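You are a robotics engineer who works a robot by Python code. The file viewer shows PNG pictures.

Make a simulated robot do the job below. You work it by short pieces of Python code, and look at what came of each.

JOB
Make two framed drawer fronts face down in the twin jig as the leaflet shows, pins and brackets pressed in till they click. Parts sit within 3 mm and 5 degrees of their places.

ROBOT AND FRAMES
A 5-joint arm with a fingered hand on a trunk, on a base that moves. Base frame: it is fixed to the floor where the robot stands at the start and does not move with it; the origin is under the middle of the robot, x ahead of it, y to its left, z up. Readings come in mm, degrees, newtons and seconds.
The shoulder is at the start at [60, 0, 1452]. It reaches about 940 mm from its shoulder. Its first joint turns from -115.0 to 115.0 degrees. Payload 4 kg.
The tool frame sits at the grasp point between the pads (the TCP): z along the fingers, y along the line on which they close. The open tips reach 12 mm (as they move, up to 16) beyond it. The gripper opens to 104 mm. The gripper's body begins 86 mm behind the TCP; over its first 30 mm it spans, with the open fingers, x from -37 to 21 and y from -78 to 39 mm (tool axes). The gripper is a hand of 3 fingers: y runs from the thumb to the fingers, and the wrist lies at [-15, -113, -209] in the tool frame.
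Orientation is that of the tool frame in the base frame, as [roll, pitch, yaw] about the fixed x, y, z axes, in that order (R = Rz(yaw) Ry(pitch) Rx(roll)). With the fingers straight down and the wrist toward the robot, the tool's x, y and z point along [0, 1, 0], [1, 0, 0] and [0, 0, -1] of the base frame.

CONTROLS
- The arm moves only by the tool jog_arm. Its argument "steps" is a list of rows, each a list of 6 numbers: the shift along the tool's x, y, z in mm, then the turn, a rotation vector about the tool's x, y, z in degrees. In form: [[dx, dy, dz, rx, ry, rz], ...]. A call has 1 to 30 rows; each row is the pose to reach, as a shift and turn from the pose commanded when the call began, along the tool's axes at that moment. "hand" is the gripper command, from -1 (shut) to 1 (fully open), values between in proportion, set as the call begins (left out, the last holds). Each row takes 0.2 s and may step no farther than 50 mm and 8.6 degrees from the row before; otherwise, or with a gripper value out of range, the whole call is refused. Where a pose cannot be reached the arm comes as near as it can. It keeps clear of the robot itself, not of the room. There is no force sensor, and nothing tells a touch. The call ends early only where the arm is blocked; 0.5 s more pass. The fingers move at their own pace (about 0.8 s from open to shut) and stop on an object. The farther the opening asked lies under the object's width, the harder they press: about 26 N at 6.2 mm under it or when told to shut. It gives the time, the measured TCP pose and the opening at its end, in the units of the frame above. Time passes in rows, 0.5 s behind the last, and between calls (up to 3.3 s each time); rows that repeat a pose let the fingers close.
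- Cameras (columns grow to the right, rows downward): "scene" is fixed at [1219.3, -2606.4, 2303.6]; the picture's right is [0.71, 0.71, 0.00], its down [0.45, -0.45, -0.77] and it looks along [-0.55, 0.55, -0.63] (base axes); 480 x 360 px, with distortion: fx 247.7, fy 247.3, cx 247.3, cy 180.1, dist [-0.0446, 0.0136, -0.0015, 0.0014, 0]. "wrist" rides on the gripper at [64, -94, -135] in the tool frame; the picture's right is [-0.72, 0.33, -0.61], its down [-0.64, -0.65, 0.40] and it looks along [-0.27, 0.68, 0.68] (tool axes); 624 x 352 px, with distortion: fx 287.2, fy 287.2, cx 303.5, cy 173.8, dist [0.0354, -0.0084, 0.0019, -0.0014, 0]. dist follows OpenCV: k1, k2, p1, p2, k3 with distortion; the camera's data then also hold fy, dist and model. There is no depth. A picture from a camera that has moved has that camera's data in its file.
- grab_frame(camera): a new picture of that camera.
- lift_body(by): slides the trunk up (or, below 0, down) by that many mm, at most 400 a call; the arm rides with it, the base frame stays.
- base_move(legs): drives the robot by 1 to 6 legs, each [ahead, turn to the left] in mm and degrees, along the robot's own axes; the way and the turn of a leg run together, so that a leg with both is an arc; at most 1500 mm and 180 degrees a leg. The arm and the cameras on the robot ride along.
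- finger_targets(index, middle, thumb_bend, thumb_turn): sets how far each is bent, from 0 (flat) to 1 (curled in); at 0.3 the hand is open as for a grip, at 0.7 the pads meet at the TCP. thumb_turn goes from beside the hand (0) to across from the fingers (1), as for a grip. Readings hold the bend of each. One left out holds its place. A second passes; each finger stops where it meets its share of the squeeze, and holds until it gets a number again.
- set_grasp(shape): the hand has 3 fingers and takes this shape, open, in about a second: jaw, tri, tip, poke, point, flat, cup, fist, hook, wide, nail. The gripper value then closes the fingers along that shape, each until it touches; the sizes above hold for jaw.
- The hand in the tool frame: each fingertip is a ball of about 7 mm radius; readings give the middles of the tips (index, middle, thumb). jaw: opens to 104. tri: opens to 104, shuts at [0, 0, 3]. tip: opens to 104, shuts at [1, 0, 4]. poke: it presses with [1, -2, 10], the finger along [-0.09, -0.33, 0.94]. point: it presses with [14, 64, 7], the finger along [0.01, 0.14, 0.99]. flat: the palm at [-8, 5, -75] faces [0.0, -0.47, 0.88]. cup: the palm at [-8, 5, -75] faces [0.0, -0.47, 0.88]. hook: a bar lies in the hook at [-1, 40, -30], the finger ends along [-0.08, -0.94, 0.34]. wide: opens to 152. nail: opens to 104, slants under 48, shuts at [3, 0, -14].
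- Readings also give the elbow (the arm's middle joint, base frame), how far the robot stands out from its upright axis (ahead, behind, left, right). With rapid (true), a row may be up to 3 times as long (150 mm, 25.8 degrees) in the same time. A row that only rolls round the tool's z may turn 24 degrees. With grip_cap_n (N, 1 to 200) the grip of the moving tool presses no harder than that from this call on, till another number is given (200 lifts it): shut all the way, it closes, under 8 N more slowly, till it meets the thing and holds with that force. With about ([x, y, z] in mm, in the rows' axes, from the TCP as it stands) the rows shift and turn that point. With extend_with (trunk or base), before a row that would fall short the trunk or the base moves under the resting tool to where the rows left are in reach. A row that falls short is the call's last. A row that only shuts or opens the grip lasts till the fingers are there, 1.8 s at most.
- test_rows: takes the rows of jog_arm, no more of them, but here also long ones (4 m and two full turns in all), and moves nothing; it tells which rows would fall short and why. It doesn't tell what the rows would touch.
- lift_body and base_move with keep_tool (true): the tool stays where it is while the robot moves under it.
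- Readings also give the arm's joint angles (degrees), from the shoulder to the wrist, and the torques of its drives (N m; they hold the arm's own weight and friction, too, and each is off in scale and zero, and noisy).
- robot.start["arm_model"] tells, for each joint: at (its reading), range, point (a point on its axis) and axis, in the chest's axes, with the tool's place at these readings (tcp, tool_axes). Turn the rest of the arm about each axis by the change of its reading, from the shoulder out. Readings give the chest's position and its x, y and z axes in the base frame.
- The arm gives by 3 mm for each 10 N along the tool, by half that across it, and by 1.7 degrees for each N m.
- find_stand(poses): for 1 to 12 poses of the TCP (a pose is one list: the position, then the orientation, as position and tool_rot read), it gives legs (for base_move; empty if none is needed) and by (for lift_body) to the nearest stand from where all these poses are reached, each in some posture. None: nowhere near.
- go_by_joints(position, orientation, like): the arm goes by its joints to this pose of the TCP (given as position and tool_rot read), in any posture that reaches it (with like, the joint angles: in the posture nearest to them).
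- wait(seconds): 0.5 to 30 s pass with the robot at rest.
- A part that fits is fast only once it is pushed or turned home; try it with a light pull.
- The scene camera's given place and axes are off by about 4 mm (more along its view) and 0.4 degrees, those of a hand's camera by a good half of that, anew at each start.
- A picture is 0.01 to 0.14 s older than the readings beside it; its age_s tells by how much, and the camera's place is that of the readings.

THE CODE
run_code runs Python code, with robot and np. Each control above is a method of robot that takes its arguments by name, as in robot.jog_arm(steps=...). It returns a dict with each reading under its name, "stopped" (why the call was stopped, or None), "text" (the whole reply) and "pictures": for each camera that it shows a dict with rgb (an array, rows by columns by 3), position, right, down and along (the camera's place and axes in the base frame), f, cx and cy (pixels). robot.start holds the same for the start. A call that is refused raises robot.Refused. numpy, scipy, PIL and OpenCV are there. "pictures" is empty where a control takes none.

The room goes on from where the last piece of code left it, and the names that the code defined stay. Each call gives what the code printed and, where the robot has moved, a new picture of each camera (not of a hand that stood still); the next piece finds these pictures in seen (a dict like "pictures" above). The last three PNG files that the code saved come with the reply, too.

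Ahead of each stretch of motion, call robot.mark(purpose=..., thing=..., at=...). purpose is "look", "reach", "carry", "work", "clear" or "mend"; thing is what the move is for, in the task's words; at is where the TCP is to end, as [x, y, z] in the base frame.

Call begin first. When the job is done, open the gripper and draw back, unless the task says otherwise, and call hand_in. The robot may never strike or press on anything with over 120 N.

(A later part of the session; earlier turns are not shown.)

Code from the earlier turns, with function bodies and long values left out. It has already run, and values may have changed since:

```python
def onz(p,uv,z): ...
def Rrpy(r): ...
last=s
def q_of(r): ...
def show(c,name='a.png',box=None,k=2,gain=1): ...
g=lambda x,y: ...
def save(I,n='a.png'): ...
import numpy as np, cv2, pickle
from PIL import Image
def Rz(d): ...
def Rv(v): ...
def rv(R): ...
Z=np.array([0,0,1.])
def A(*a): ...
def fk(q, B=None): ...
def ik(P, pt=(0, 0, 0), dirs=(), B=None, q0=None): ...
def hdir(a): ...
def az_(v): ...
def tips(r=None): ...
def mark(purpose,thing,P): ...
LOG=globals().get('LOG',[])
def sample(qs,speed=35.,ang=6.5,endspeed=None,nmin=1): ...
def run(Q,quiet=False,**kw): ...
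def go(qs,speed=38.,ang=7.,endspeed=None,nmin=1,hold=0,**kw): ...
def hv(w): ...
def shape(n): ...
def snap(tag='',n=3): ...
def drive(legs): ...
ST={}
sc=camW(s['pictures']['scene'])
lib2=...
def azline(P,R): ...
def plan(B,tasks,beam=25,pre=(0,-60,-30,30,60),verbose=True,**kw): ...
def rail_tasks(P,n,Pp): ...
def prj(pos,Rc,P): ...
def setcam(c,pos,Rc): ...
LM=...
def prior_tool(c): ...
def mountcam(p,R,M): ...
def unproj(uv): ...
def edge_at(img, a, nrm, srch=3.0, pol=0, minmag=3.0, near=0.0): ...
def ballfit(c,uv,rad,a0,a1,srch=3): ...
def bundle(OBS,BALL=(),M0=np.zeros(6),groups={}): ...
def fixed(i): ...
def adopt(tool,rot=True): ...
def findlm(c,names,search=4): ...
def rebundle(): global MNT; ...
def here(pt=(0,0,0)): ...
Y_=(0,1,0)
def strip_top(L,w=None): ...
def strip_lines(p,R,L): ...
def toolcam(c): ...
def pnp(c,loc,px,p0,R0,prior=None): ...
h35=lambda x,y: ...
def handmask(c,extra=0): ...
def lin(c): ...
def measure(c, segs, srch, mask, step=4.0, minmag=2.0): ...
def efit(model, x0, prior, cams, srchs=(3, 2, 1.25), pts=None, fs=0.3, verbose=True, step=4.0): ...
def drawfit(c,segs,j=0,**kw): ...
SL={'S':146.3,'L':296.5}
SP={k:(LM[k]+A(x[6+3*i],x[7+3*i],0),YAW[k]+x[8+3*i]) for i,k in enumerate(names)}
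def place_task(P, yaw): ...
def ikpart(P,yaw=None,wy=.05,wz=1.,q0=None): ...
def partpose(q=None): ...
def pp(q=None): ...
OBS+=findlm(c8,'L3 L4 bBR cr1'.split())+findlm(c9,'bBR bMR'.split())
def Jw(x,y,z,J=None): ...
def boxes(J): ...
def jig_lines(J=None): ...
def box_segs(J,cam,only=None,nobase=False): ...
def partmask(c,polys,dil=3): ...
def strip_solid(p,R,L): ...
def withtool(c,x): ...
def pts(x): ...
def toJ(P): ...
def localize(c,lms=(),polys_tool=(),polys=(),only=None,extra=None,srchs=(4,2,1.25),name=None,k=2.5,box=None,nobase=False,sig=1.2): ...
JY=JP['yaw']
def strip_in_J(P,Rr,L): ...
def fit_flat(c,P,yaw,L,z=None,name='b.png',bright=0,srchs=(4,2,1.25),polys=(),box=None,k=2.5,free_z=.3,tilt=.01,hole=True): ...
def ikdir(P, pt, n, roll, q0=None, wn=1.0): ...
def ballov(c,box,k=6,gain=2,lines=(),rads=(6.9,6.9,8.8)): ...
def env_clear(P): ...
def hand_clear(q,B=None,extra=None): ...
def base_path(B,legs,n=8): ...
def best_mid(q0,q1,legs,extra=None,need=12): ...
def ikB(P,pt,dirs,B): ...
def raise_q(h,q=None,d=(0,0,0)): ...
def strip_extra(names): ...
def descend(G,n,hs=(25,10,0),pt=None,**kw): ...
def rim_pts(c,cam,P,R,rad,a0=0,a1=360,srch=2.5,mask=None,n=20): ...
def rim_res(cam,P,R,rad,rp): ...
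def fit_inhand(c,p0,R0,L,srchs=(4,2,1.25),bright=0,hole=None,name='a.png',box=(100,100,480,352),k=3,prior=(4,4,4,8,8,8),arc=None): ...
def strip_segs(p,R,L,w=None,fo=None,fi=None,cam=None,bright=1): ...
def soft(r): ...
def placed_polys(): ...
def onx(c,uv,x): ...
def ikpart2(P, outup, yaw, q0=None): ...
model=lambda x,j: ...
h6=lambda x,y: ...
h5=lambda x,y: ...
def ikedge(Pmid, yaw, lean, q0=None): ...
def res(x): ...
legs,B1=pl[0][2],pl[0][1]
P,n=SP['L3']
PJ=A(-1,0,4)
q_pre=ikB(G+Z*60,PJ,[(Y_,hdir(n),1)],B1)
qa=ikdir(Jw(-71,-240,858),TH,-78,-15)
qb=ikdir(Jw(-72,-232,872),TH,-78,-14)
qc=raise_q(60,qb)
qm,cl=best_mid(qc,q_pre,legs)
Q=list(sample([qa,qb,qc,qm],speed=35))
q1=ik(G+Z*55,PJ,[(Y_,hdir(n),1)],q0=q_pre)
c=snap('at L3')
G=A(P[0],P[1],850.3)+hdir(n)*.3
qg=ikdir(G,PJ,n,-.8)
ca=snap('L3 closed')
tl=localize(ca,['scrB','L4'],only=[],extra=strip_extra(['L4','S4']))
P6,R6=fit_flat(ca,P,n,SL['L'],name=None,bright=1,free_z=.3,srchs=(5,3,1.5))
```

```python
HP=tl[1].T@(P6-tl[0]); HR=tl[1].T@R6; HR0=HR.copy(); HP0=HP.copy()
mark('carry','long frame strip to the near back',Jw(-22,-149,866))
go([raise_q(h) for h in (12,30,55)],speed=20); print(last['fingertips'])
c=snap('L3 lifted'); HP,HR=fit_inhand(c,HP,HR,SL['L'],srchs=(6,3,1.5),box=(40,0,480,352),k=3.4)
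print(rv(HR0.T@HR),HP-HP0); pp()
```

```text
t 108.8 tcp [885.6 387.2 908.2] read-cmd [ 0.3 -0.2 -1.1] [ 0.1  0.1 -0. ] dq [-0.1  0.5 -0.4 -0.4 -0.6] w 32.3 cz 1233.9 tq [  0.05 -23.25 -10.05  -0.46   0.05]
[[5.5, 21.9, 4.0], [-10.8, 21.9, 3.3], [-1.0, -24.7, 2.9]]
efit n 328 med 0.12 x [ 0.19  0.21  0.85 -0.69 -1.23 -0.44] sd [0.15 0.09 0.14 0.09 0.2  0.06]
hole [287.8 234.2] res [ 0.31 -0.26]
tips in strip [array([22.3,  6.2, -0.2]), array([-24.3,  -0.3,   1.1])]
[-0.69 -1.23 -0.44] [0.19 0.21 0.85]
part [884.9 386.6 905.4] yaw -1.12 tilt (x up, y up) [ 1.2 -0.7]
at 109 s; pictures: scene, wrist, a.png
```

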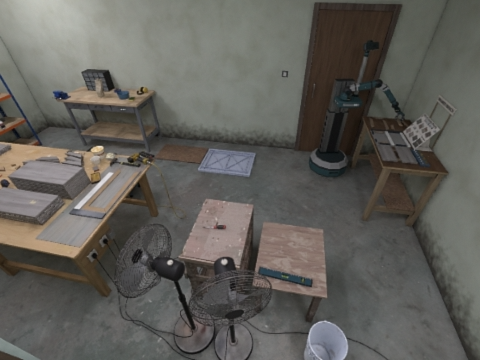

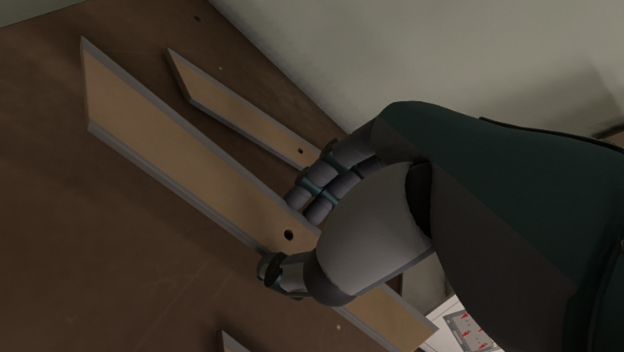

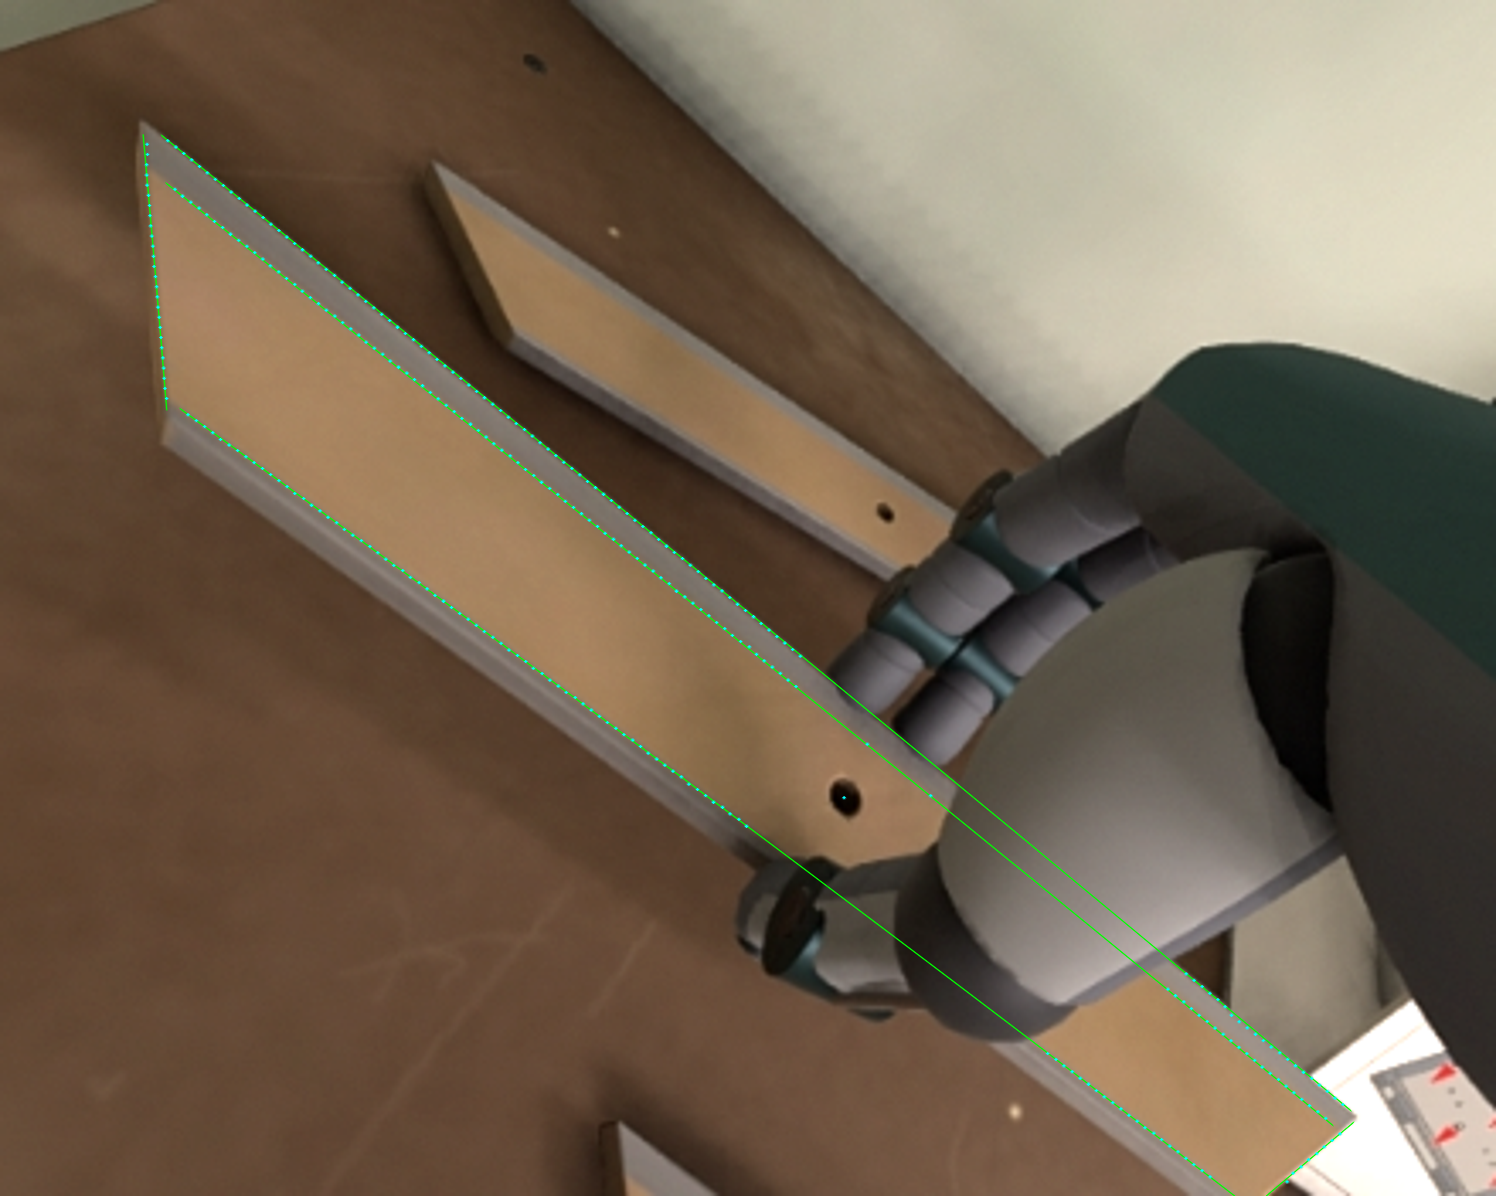

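```python
del SP['L3']
Pt=Jw(-18.1-14,-149.4,865.2)
seq=[place_task(Pt,JY)]+rail_tasks(SP['L1'][0][:2],SP['L1'][1]-180,Jw(-129,-149,0)[:2]); print(azline(*seq[0]))
pl=plan(ST['B'],seq,beam=15,ts=np.arange(-60,61,2.))
legs,B1=pl[0][2],pl[0][1]
q_pre=ikB(Pt+Z*35,HP,[(HR[:,2],Z,1),(HR[:,0],hdir(JY),.05)],B1); print(q_pre)
ex=np.concatenate([np.linspace(a,b,5) for a,b in zip(strip_solid(HP,HR,SL['L'])[4:],np.roll(strip_solid(HP,HR,SL['L'])[4:],1,0))])
qm,cl=best_mid(ST['q'],q_pre,legs,extra=ex); assert cl>10
go([qm]); drive(legs); ST['dp']=A(0,0,-1); ST['dR']=Rv([-.3,-.3,.2])
q1=ikpart(Pt+Z*22,JY,q0=q_pre); pp(q1); go([q1]); print(last['fingertips'])
c=snap('L3 above')
HP,HR=fit_inhand(c,HP,HR,SL['L'],name=None)
adopt(localize(c,['bML','bBL'],polys_tool=[strip_solid(HP,HR,SL['L'])],polys=placed_polys(),name='a.png')); pp(); strip_in_J(*partpose(),SL['L'])
```

```text
(array([ 543.51,  -29.71, 1078.68]), np.float64(2.2553903984198143))
cost 1442
  legs [[432.0, -6.0]] B [240.  18. -82.] rho 296 j1 -85 clear 142
  legs [[-443.0, 6.0]] B [158. 453. -76.] rho 289 j1 -72 clear 44
  legs [[433.0, -26.0]] B [ 163.   24. -102.] rho 294 j1 -103 clear 157
[-84.56  40.19 138.14 -34.89   1.34]
mid (1, 1, 0) len 796 clear 19
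t 111.4 tcp [575.1 456.7 899.3] read-cmd [-1.7 -1.8 -3.9] [ 0.2 -0.1 -0.4] dq [ 0.2  1.  -0.  -1.4 -0.3] w 0.0 cz 1233.9 tq [ -0.27 -14.02  -3.56  -0.39   0.14]
base [ 240.4   15.9  -82.4 1233.7] off [ 0.5 -2.2 -0.1  1.6]
t 114.3 tcp [653.5 -11.9 900.5] read-cmd [-3.4  0.7 -4.3] [ 0.3  0.1 -0.4] dq [ 0.1  1.  -0.1 -1.2 -0.3] w 0.0 cz 1233.7 tq [ -0.11 -13.8   -3.33  -0.44   0.11]
part [654.1 -10.1 887.2] yaw 1.19 tilt (x up, y up) [-0.  0.]
t 115.1 tcp [654.6  -8.3 887.9] read-cmd [ 0.1  1.1 -3.2] [ 0.  -0.2  0.2] dq [ 0.1  1.1 -0.2 -1.5 -0.6] w 0.0 cz 1233.7 tq [ -0.23 -14.09  -3.02  -0.44   0.1 ]
[[5.7, 3.4, 4.2], [-11.6, 2.4, 2.7], [-0.7, -4.2, 3.4]]
efit n 7 med 0.12 x [-1.4  -1.19 -0.45  0.87 -4.07  0.12] sd [1.42 1.98 2.99 0.88 2.46 0.66]
hole [289.5 236.7] res [ 0.01 -0.01]
tips in strip [array([ 4.9,  7.8, -1.2]), array([-2.6,  1.4,  0.2])]
[('bML', [-2.2, -1.7]), ('bBL', [-1.1, -1.1])]
efit n 133 med 0.04 x [ 0.08 -1.55 -0.18 -0.02 -0.07  0.03] sd [0.22 0.24 0.25 0.06 0.06 0.06]
dp [ 0.6 -0.7 -4.1] dR [-0.31 -0.7   0.4 ]
part [653.6 -12.3 884.5] yaw 1.48 tilt (x up, y up) [4.5 0.8]
corners in jig frame [[-15.7, -3.2, 888.1], [-51.5, -39.7, 884.8], [-49.9, -263.7, 881.5], [-13.5, -299.7, 883.8]]
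at 115 s; pictures: scene, wrist, a.png
```

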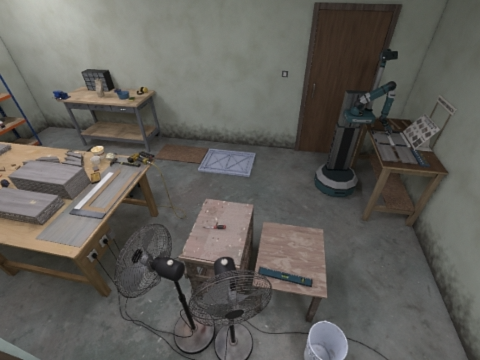

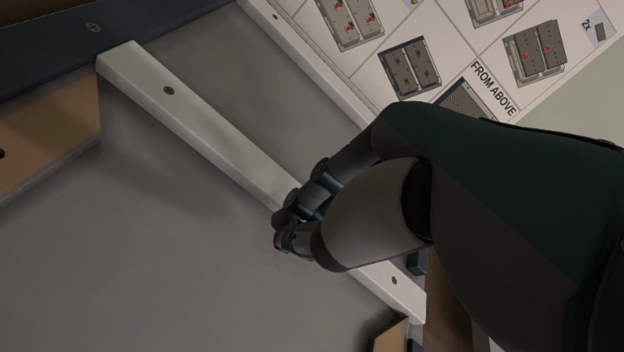

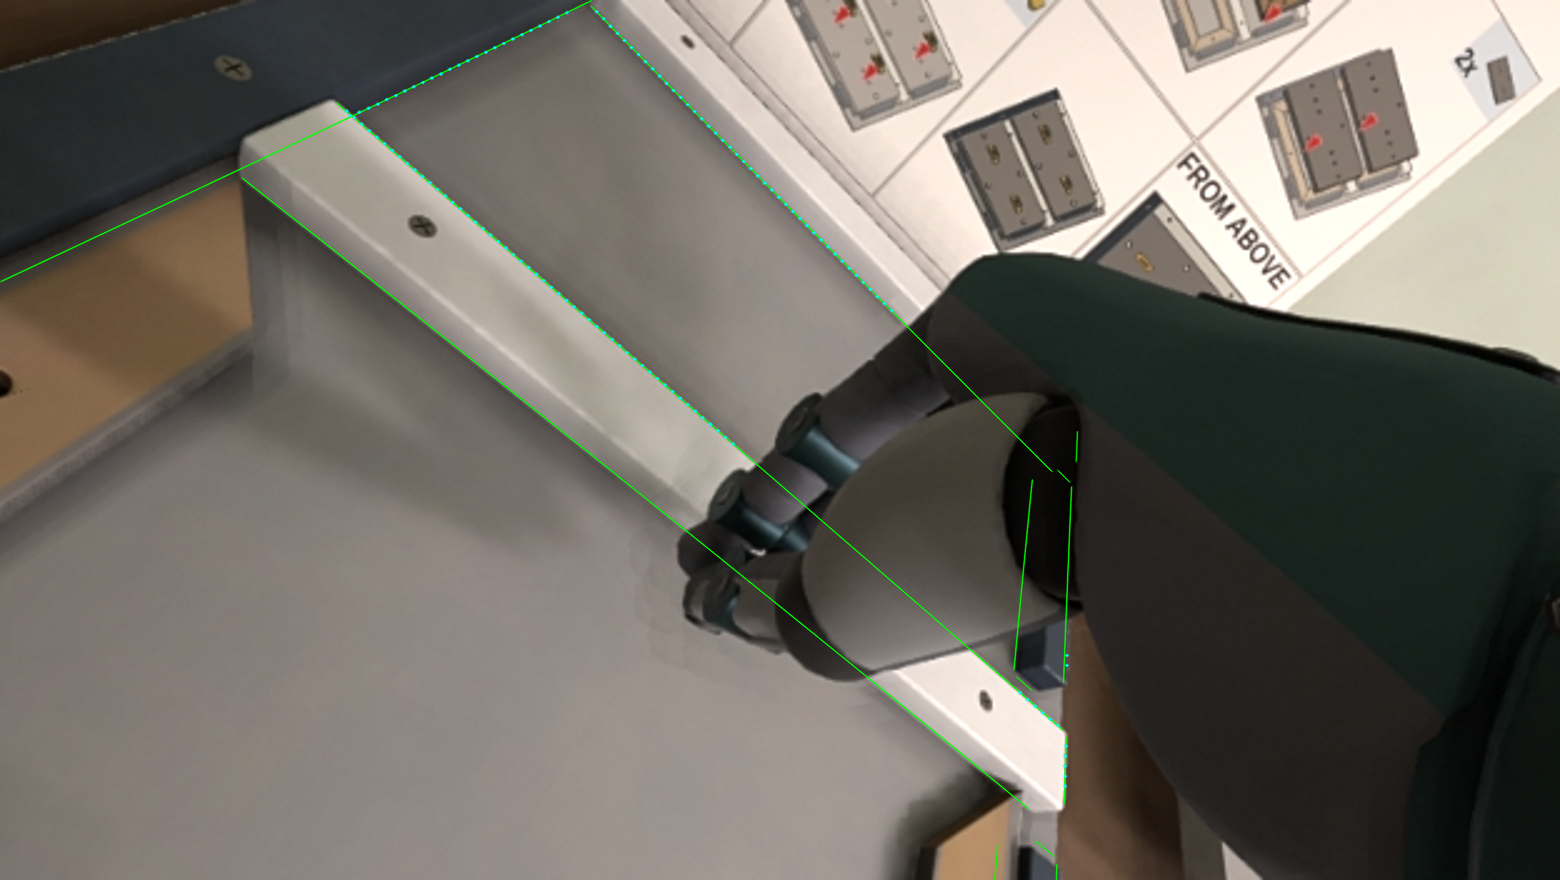

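```python
def scene(n=14,box=(355,108,425,160),k=20,name='a.png',gain=2.2):
    avg=np.mean([robot.grab_frame(camera='scene')['pictures']['scene']['rgb'] for _ in range(n)],0)
    Image.fromarray(np.clip(avg*gain,0,255).astype(np.uint8)).crop(box).resize(((box[2]-box[0])*k,(box[3]-box[1])*k),Image.LANCZOS).save(name); return avg
avg=scene()
q0=LOG[-4][1]; print(q0,qm)
Bp=A(159.7,442.6,-76.3,1232.1)
for t in np.linspace(0,1,7): p,R=fk(q0+(qm-q0)*t,Bp); print(p.round(),R[2].round(2))
```

```text
[-75.29  63.86  72.29   6.34   0.85] [-84.56  40.19 138.14 -34.89   1.34]
[883. 387. 910.] [ 0.01  0.01 -1.  ]
[844. 406. 900.] [ 0.01  0.01 -1.  ]
[798. 423. 893.] [ 0.01  0.   -1.  ]
[748. 436. 890.] [ 0.01  0.   -1.  ]
[693. 447. 891.] [ 0.01 -0.   -1.  ]
[635. 455. 895.] [ 0.01 -0.   -1.  ]
[575. 459. 904.] [ 0.01 -0.01 -1.  ]
at 115 s; pictures: a.png
```

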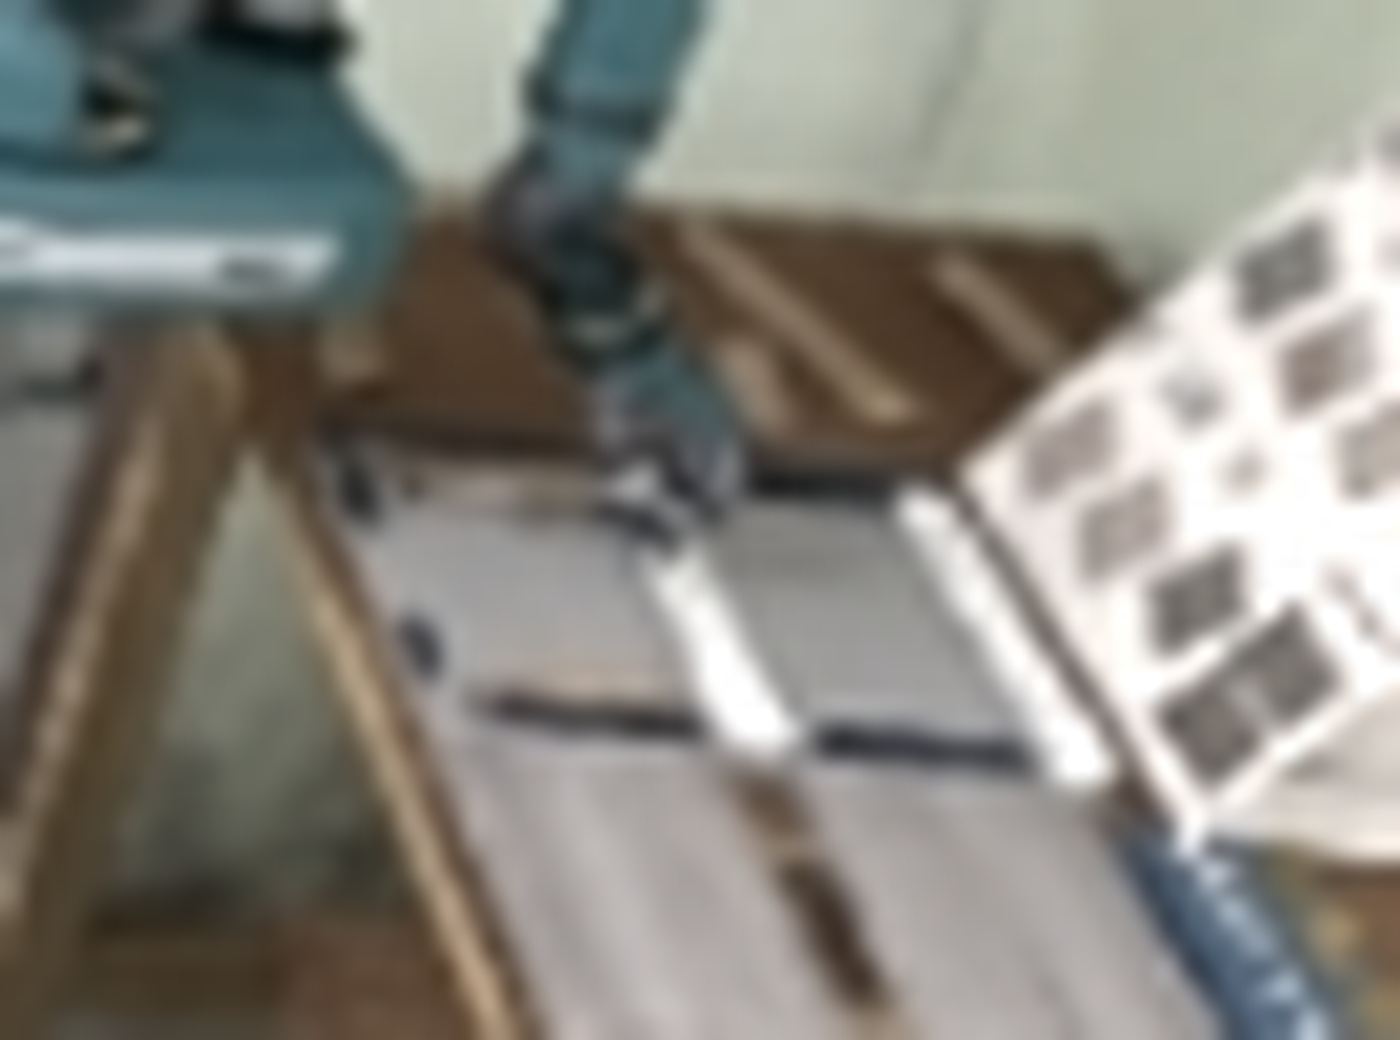

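```python
h20=lambda x,y:(355+(x+.5)/20-.5,108+(y+.5)/20-.5)
print([onz(sc,h20(*a),850).round() for a in [(690,220),(900,415),(940,262)]])
mark('mend','the dropped long strip',(870,390,852))
q=A(-108,42,108,-12,8); print(fk(q))
go([raise_q(40),q],hand=hv(50))
c=snap('look L3'); show(c,'a.png',k=2.5,gain=1.5)
```

```text
[array([838., 563., 850.]), array([902., 290., 850.]), array([990., 531., 850.])]
(array([779.54, 231.58, 971.54]), array([[-0.34,  0.94,  0.06],
       [ 0.94,  0.33,  0.11],
       [ 0.08,  0.09, -0.99]]))
NOTE ["out of reach, approached as far as the arm can: row 9 (row 9: the arm would meet the robot's body; short by 24.0 mm and 2.0 degrees)"]
t 117.4 tcp [746.  169.3 949.7] read-cmd [-33.5 -62.3 -21.8] [-2.5  4.7 -4. ] dq [ 4.6 -1.5  7.8 -1.4 -1.5] w 48.3 cz 1233.7 tq [ -0.1  -16.37  -6.83  -0.5    0.03]
at 117 s; pictures: scene, wrist, a.png
```

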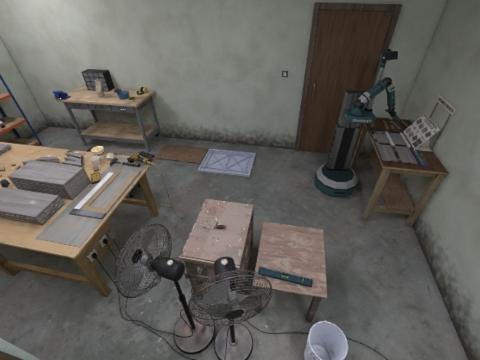

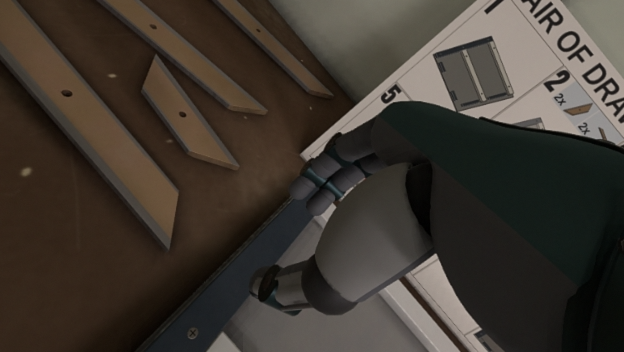

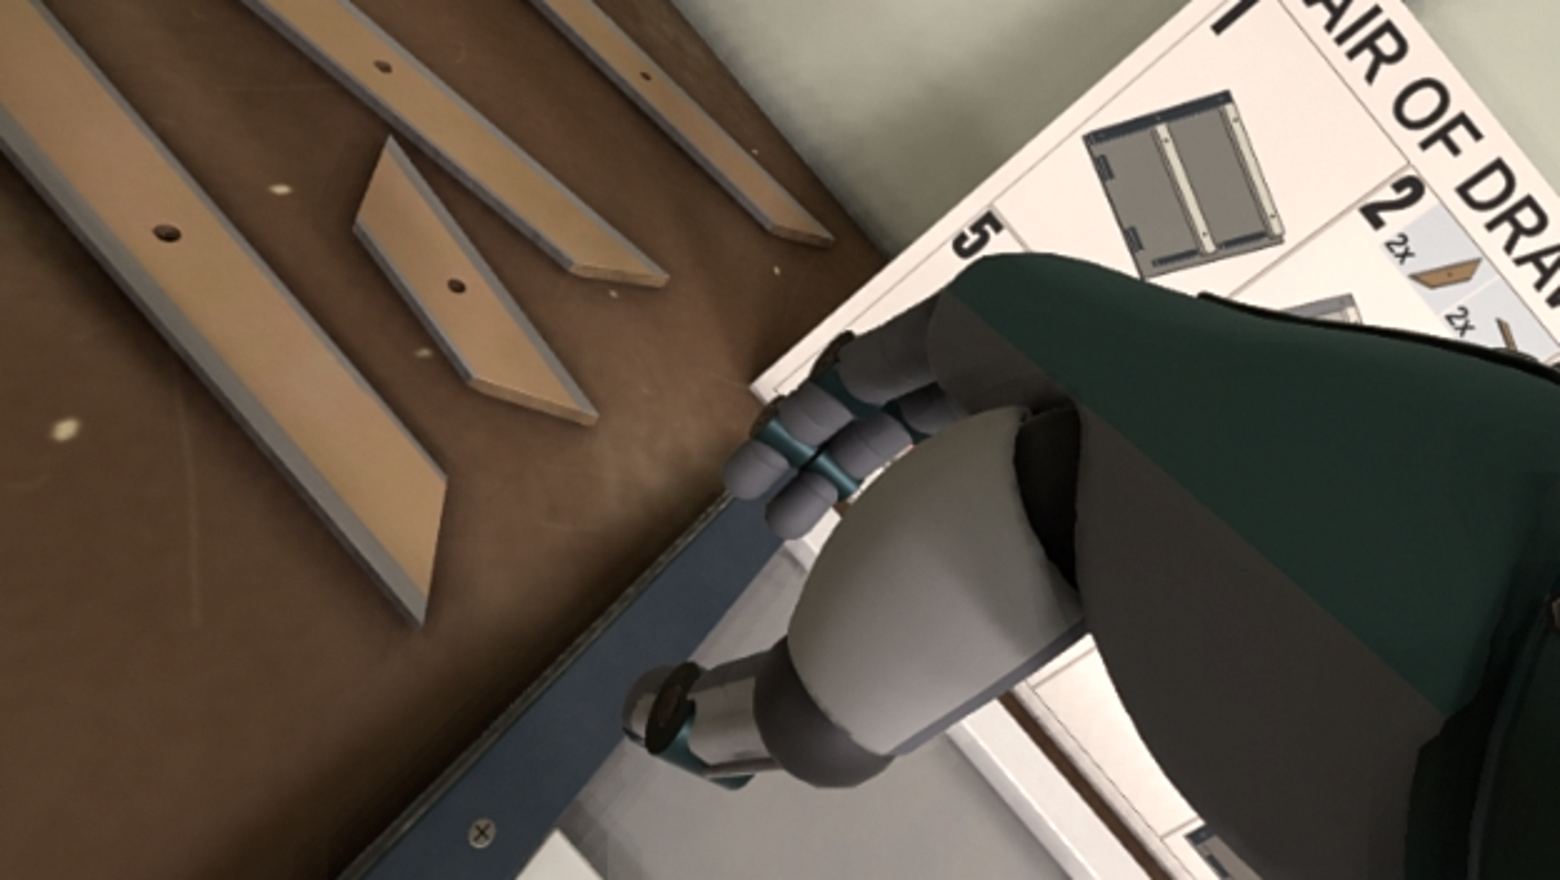

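```python
t=robot.test_rows(steps=[[0,0,0,0,0,0]]); print(t['text']); 
p,R=np.array(last['position']),Rrpy(last['tool_rot']); print([(p+R@a).round(1) for a in tips()])
ST['q']=q_of(last)-A(-.1,.65,-.2,-.8,-.3)
exec(lib2[lib2.index('def options'):lib2.index('def plan')].replace('abs(j1)>104','abs(j1)>100'))
tl=localize(c,['L2','S4','L4','cr2'],only=['fence'],extra=strip_extra(['L2','L4','S4']),name='a.png',k=1.6); adopt(tl)
f_=fixed(c); Ph=onz(f_,g(382,66),851); Pe=onz(f_,g(669,275),851); Pi=onz(f_,g(571,264),851); print(Ph,Pe,Pi)
yaw=az_(Pe-Ph)+az_(A(18.1,148.2)); print(yaw)
P_,R_=fit_flat(c,Ph,yaw,SL['L'],bright=1,k=1.6); SP['L3']=(P_,az_(R_[:,0])); LM['L3']=P_; print(SP['L3'])
OBS=[o for o in OBS]
```

```text
every row is in reach
fingertips at the last pose, as now bent (base frame): [[541.0, 583.0, 946.0], [554.0, 572.0, 945.0], [504.0, 530.0, 947.0]]
[array([540.9, 585.3, 945.5]), array([554.2, 574. , 945.4]), array([503.2, 531.4, 946.7])]
[('L2', [-1.3, -1.1]), ('S4', [-1.2, -1.2]), ('L4', [-0.6, -0.8]), ('cr2', [-1.2, -1.2])]
efit n 529 med 0.12 x [ 0.03 -1.32  0.04  0.02 -0.04 -0.01] sd [0.13 0.22 0.28 0.08 0.04 0.04]
dp [ 1.   0.9 -2.5] dR [-0.   -0.55  0.26]
[858.71 410.51 851.  ] [914.35 273.14 851.  ] [868.08 297.51 851.  ]
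15.086867165027371
efit n 218 med 0.06 x [ 0.28 -0.4   0.13 -0.   -0.   -0.34] sd [0.26 0.28 0.28 0.01 0.01 0.09]
hole J [181.03 266.66 851.13] yaw J 13.61 tilt [-0. -0.]
corners in jig frame [[163.7, 415.0, 851.1], [137.1, 371.3, 851.1], [189.8, 153.5, 851.1], [233.5, 126.8, 851.1]]
(array([858.99, 410.11, 851.13]), np.float64(14.744390842356557))
at 117 s; pictures: scene, wrist, a.png, b.png
```

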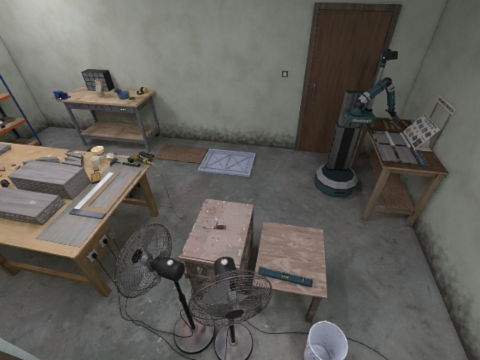

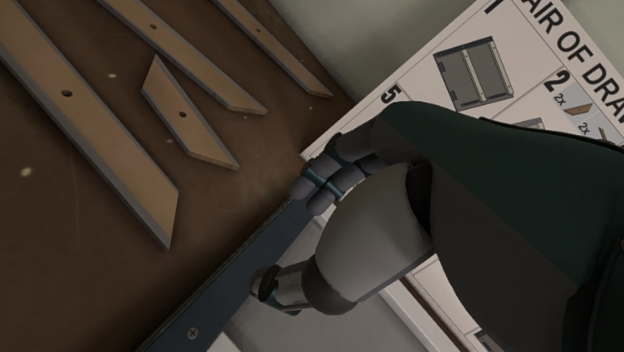

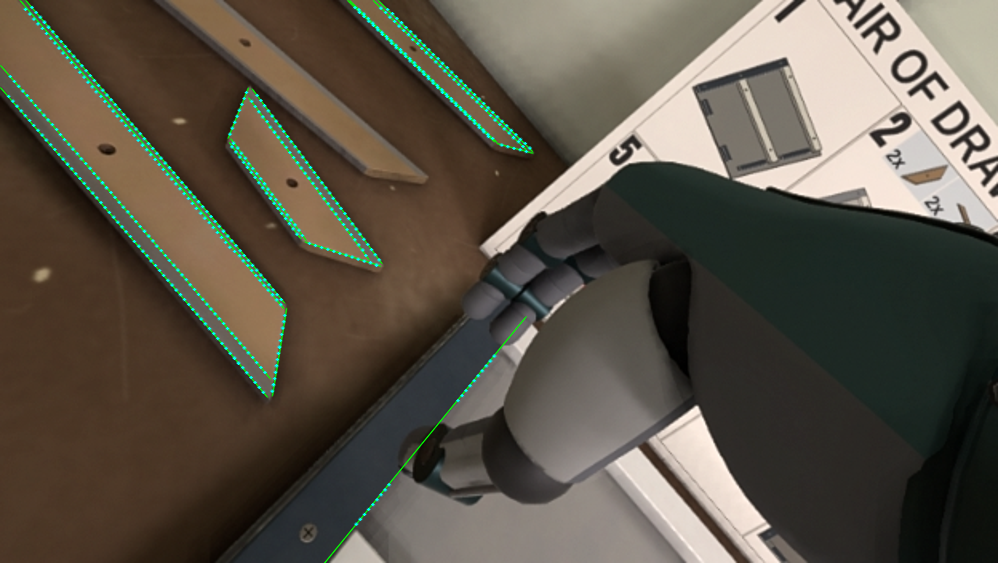

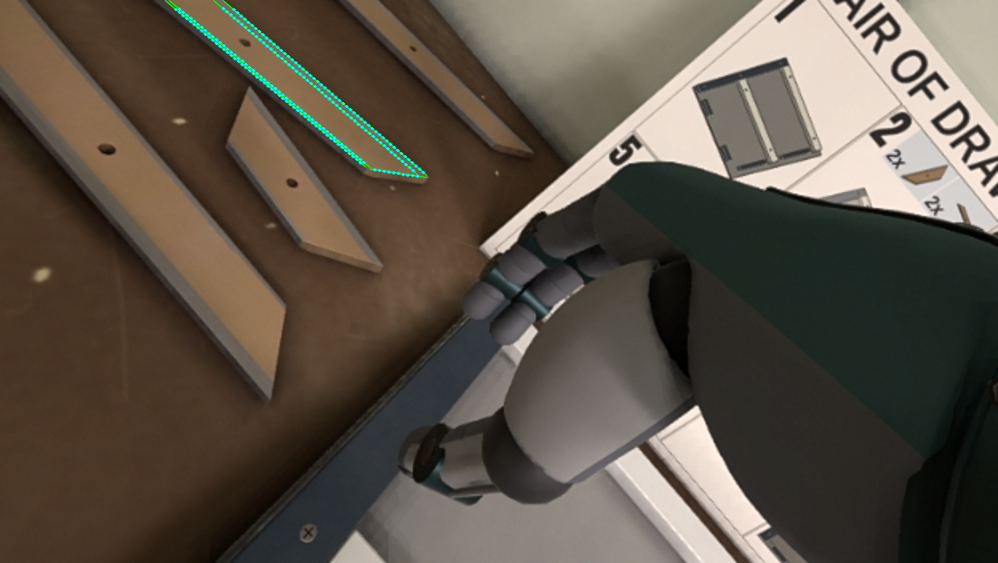

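```python
P,n=SP['L3']
seq=rail_tasks(P[:2],n,Jw(-32,-149,0)[:2])+rail_tasks(SP['L1'][0][:2],SP['L1'][1]-180,Jw(-129,-149,0)[:2])
pl=plan(ST['B'],seq,beam=15,ts=np.arange(-80,81,2.))
legs,B1=pl[0][2],pl[0][1]
G=A(P[0],P[1],849.0)+hdir(n)*.5
q_pre=ikB(G+Z*55,PJ,[(Y_,hdir(n),1)],B1); print(q_pre)
Bs=base_path(ST['B'],legs); cl=min(hand_clear(ST['q'],b) for b in Bs); print(cl,fk(ST['q'],B1)[0]); assert cl>15
drive(legs); ST['dp']=A(0,0,-2); ST['dR']=Rv([-.2,-.4,.3])
go([ik(G+Z*50,PJ,[(Y_,hdir(n),1)],q0=q_pre)])
c=snap('pre L3 b')
adopt(localize(c,['scrB','L4'],only=[],extra=strip_extra(['L3','L4','S4']),name='a.png',k=1.8))
```

```text
cost 1535
  legs [[-270.0, 0.0]] B [205. 284. -82.] rho 559 j1 -97 clear 61
  legs [[259.0, -2.0]] B [234.  27. -84.] rho 301 j1 -86 clear 145
  legs [[-432.0, 8.0]] B [163. 452. -76.] rho 284 j1 -72 clear 39
  legs [[430.0, -22.0]] B [182.  25. -98.] rho 272 j1 -100 clear 155
[-97.25  59.53  82.46   1.02   0.11]
69.59145754464976 [710.07 434.57 953.56]
base [ 203.4  284.   -82.3 1233.2] off [-1.4  0.2  0.1 -0.5]
t 119.3 tcp [709.8 436.7 949.8] read-cmd [ 0.5  0.  -0.8] [-0.   0.1 -0. ] dq [ 0.   0.6 -0.1 -1.  -0.3] w 48.3 cz 1233.2 tq [ -0.77 -16.81  -6.53  -0.56   0.12]
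t 121.3 tcp [863.2 413.8 902.3] read-cmd [ 4.   2.6 -0.7] [ 0.1  0.  -0.1] dq [-0.   0.6 -0.7 -0.3 -0.3] w 48.3 cz 1233.1 tq [  0.05 -21.3   -8.74  -0.37   0.04]
[('scrB', [0.3, 1.4])]
efit n 376 med 0.15 x [-0.61  0.65  1.26 -0.05 -0.06  0.13] sd [0.08 0.18 0.22 0.08 0.07 0.04]
dp [ 3.3  2.9 -1.1] dR [-0.11 -0.52  0.3 ]
at 121 s; pictures: scene, wrist, a.png
```

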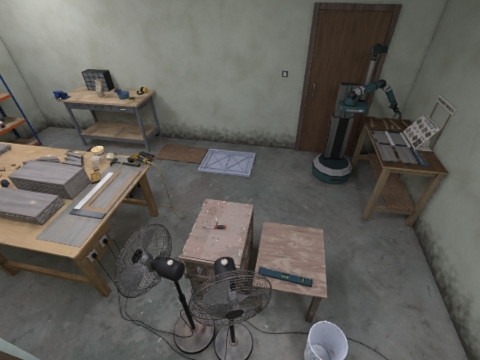

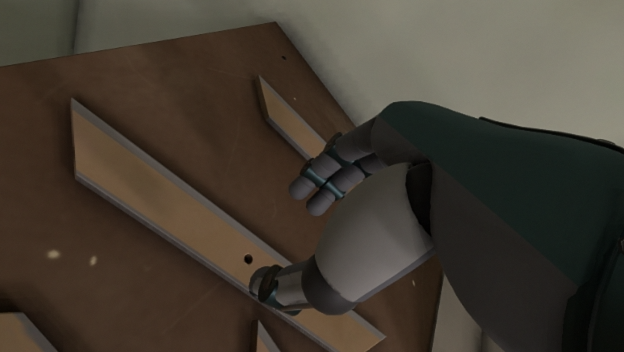

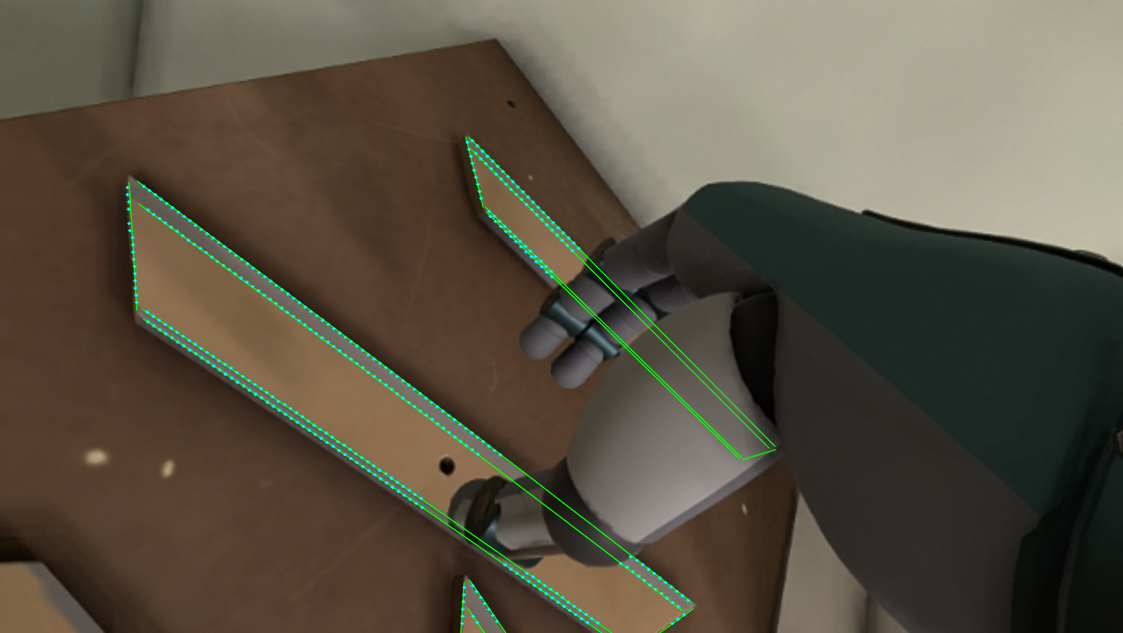

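```python
P_,R_=fit_flat(c,P,n,SL['L'],bright=1,name=None); P=P_.copy(); P[2]=851; n=az_(R_[:,0]); SP['L3']=(P,n)
G=A(P[0],P[1],848.8)+hdir(n)*.5
go([ikdir(G+Z*h,PJ,n,0) for h in (25,10,0)],speed=20,endspeed=2); print(last['fingertips'])
c=snap('at L3 b'); tl=localize(c,['scrB','L4'],only=[],extra=strip_extra(['L3','L4','S4']))
print([(Rz(n).T@(tl[0]+tl[1]@t-P)).round(1) for t in tips()],(tl[0]-fk(ST['q'])[0]).round(1))
```

```text
efit n 381 med 0.15 x [ 0.03  0.09 -0.14  0.    0.   -0.01] sd [0.07 0.09 0.15 0.01 0.01 0.02]
hole J [181.06 266.75 850.99] yaw J 13.61 tilt [0. 0.]
corners in jig frame [[163.8, 415.1, 851.0], [137.1, 371.4, 851.0], [189.8, 153.6, 851.0], [233.5, 126.9, 851.0]]
t 123.5 tcp [858.9 411.3 852.7] read-cmd [-0.4 -0.  -0.1] [ 0.1 -0.1 -0.1] dq [-0.1  0.5 -0.3 -0.7 -0.2] w 48.9 cz 1233.2 tq [ -0.07 -20.28  -7.22  -0.31   0.1 ]
[[6.0, 32.3, 4.6], [-10.8, 30.7, 4.7], [-0.1, -33.2, 3.0]]
[('scrB', [0.2, -0.3])]
efit n 452 med 0.11 x [-0.28 -0.39 -0.33 -0.04 -0.07  0.05] sd [0.07 0.09 0.1  0.05 0.04 0.04]
[array([32.4,  7.1, -1.8]), array([30.8, -9.7, -1.9]), array([-33.1,   1. ,  -0.6])] [-0.4  0.   0.8]
at 123 s; pictures: scene, wrist
```

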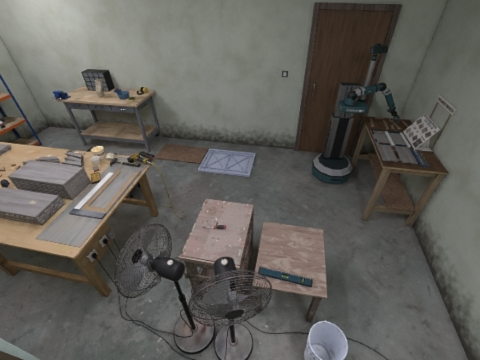

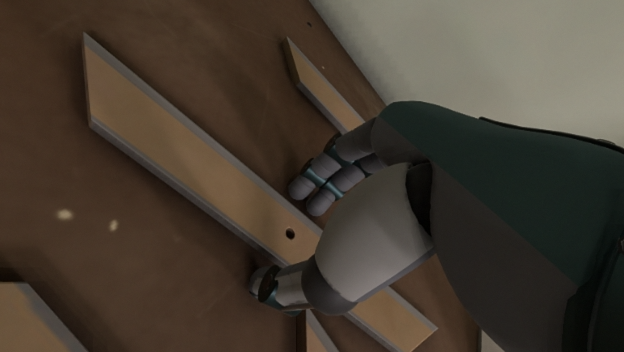

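```python
qg=ikdir(G-Z*.8+hdir(n)*.5,PJ,n,-1.0)
run([qg]*11,hand=-1,grip_cap_n=6); print(last['fingertips'])
ca=snap('L3 closed b'); tl=localize(ca,['scrB','L4'],only=[],extra=strip_extra(['L4','S4']))
P6,R6=fit_flat(ca,P,n,SL['L'],name=None,bright=1,free_z=.3,srchs=(5,3,1.5))
print([(R6.T@(tl[0]+tl[1]@t-P6)).round(1) for t in tips()])
HP=tl[1].T@(P6-tl[0]); HR=tl[1].T@R6; HR0=HR.copy(); HP0=HP.copy()
mark('carry','long frame strip to the near back',Jw(-32,-149,866))
go([raise_q(h) for h in (6,14)],speed=6,endspeed=4); print(last['fingertips'])
c=snap('L3 lifted b'); HP,HR=fit_inhand(c,HP,HR,SL['L'],srchs=(6,3,1.5),box=(40,0,480,352),k=3.4)
print(rv(HR0.T@HR),HP-HP0); pp()
```

```text
t 125.8 tcp [858.5 411.6 852.8] read-cmd [-1.2  0.1  0.8] [ 0.   0.2 -0.1] dq [-0.1  0.4 -0.4 -0.2 -0.2] w 30.4 cz 1233.1 tq [ -0.15 -20.37  -7.67  -0.48   0.07]
[[5.4, 17.9, 4.5], [-10.9, 18.5, 3.9], [0.1, -28.6, 2.6]]
[('scrB', [0.3, 0.2]), ('L4', [4.8, 1.4])]
efit n 119 med 0.07 x [ 0.12  0.32 -0.09  0.01  0.05  0.05] sd [0.3  0.24 0.36 0.09 0.1  0.07]
efit n 416 med 0.13 x [-3.92 -0.37  0.01  0.   -0.    0.19] sd [0.06 0.08 0.11 0.01 0.01 0.02]
hole J [177.14 266.46 851.01] yaw J 13.8 tilt [ 0. -0.]
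corners in jig frame [[159.3, 414.7, 851.0], [132.8, 371.0, 851.0], [186.3, 153.3, 851.0], [230.1, 126.8, 851.0]]
[array([22.1,  6.6, -1.4]), array([22.6, -9.7, -0.8]), array([-24.5,   1.5,  -0.2])]
t 126.8 tcp [858.1 411.8 864.3] read-cmd [-1.5  0.4 -1.7] [ 0.1  0.  -0. ] dq [-0.1  0.5 -0.4 -0.6 -0.2] w 30.5 cz 1233.1 tq [  0.09 -21.83  -8.98  -0.49   0.07]
[[6.5, 18.7, 4.4], [-10.9, 18.5, 3.9], [0.1, -28.6, 2.6]]
efit n 332 med 0.13 x [ 0.87 -0.55 -1.23  0.42  0.98 -0.02] sd [0.12 0.08 0.13 0.08 0.18 0.06]
hole [287.4 238.5] res [-0.01 -0.15]
tips in strip [array([23.5,  6.8, -2.2]), array([-23.9,   0.6,  -1.9])]
[ 0.42  0.98 -0.02] [ 0.87 -0.55 -1.23]
part [855.3 409.8 864.4] yaw 15.0 tilt (x up, y up) [-0.9  0.3]
at 127 s; pictures: scene, wrist, a.png
```

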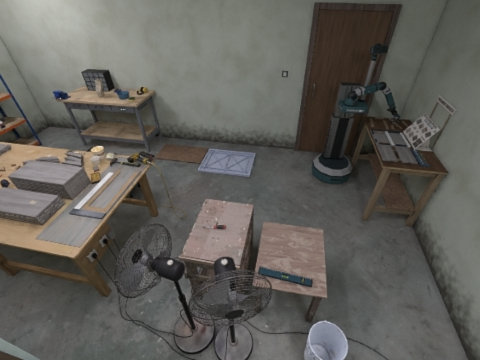

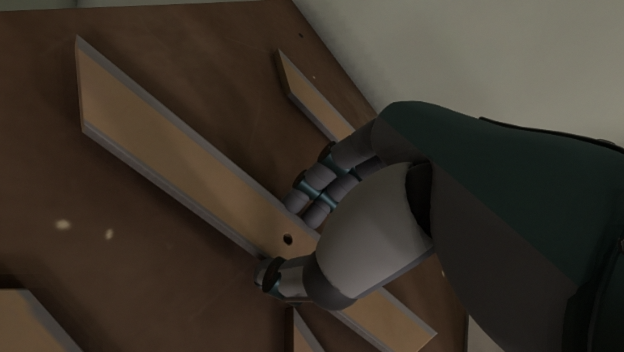

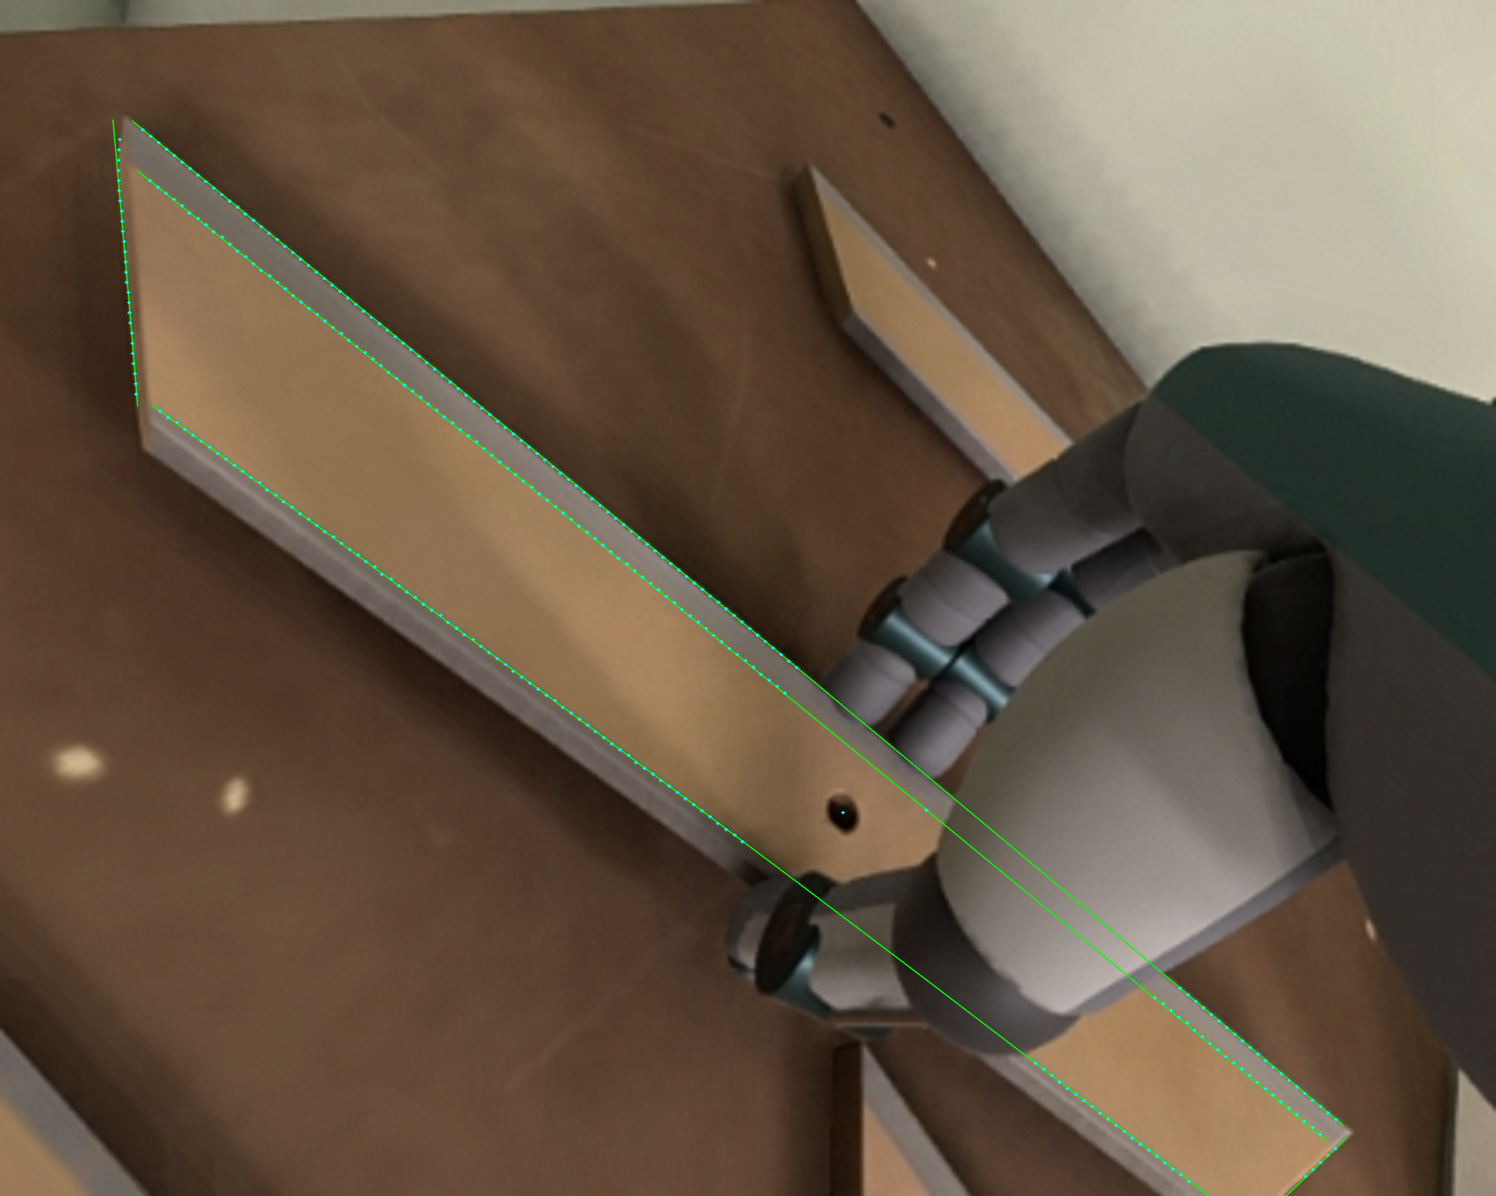

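```python
HP,HR=fit_inhand(c,HP0,HR0,SL['L'],srchs=(2,1.25),name=None); print(rv(HR0.T@HR),HP-HP0); HP1,HR1=HP.copy(),HR.copy()
go([raise_q(18),raise_q(30,d=(-25,-5,0))],speed=12,endspeed=5); print(last['fingertips'])
c=snap('L3 lifted c'); HP,HR=fit_inhand(c,HP,HR,SL['L'],srchs=(2,1.25),box=(40,0,480,352),k=3.4)
print(rv(HR1.T@HR),HP-HP1); pp()
```

```text
efit n 329 med 0.12 x [ 0.16  0.29  0.12  0.14 -0.01 -0.21] sd [0.11 0.08 0.13 0.08 0.19 0.06]
hole [287.4 238.5] res [ 0.08 -0.03]
tips in strip [array([22.5,  7.6, -1.2]), array([-24.8,   1.3,  -0.1])]
[ 0.14 -0.01 -0.21] [0.16 0.29 0.12]
t 128.2 tcp [833.2 407.2 894.1] read-cmd [-1.4  0.8 -1.9] [ 0.1 -0.1 -0.1] dq [-0.   0.6 -0.3 -0.9 -0.2] w 30.5 cz 1233.1 tq [ -0.07 -21.35  -8.7   -0.43   0.1 ]
[[6.5, 18.7, 4.4], [-10.9, 18.5, 3.9], [0.1, -28.6, 2.6]]
efit n 328 med 0.14 x [ 0.01  0.03  0.04  0.    0.05 -0.01] sd [0.12 0.09 0.14 0.08 0.19 0.06]
hole [287.4 238.5] res [ 0.1  -0.03]
tips in strip [array([22.5,  7.6, -1.1]), array([-24.8,   1.3,  -0.1])]
[ 0.    0.05 -0.01] [0.01 0.03 0.04]
part [831.4 404.4 893. ] yaw 14.84 tilt (x up, y up) [0.1 0.1]
at 128 s; pictures: scene, wrist, a.png
```

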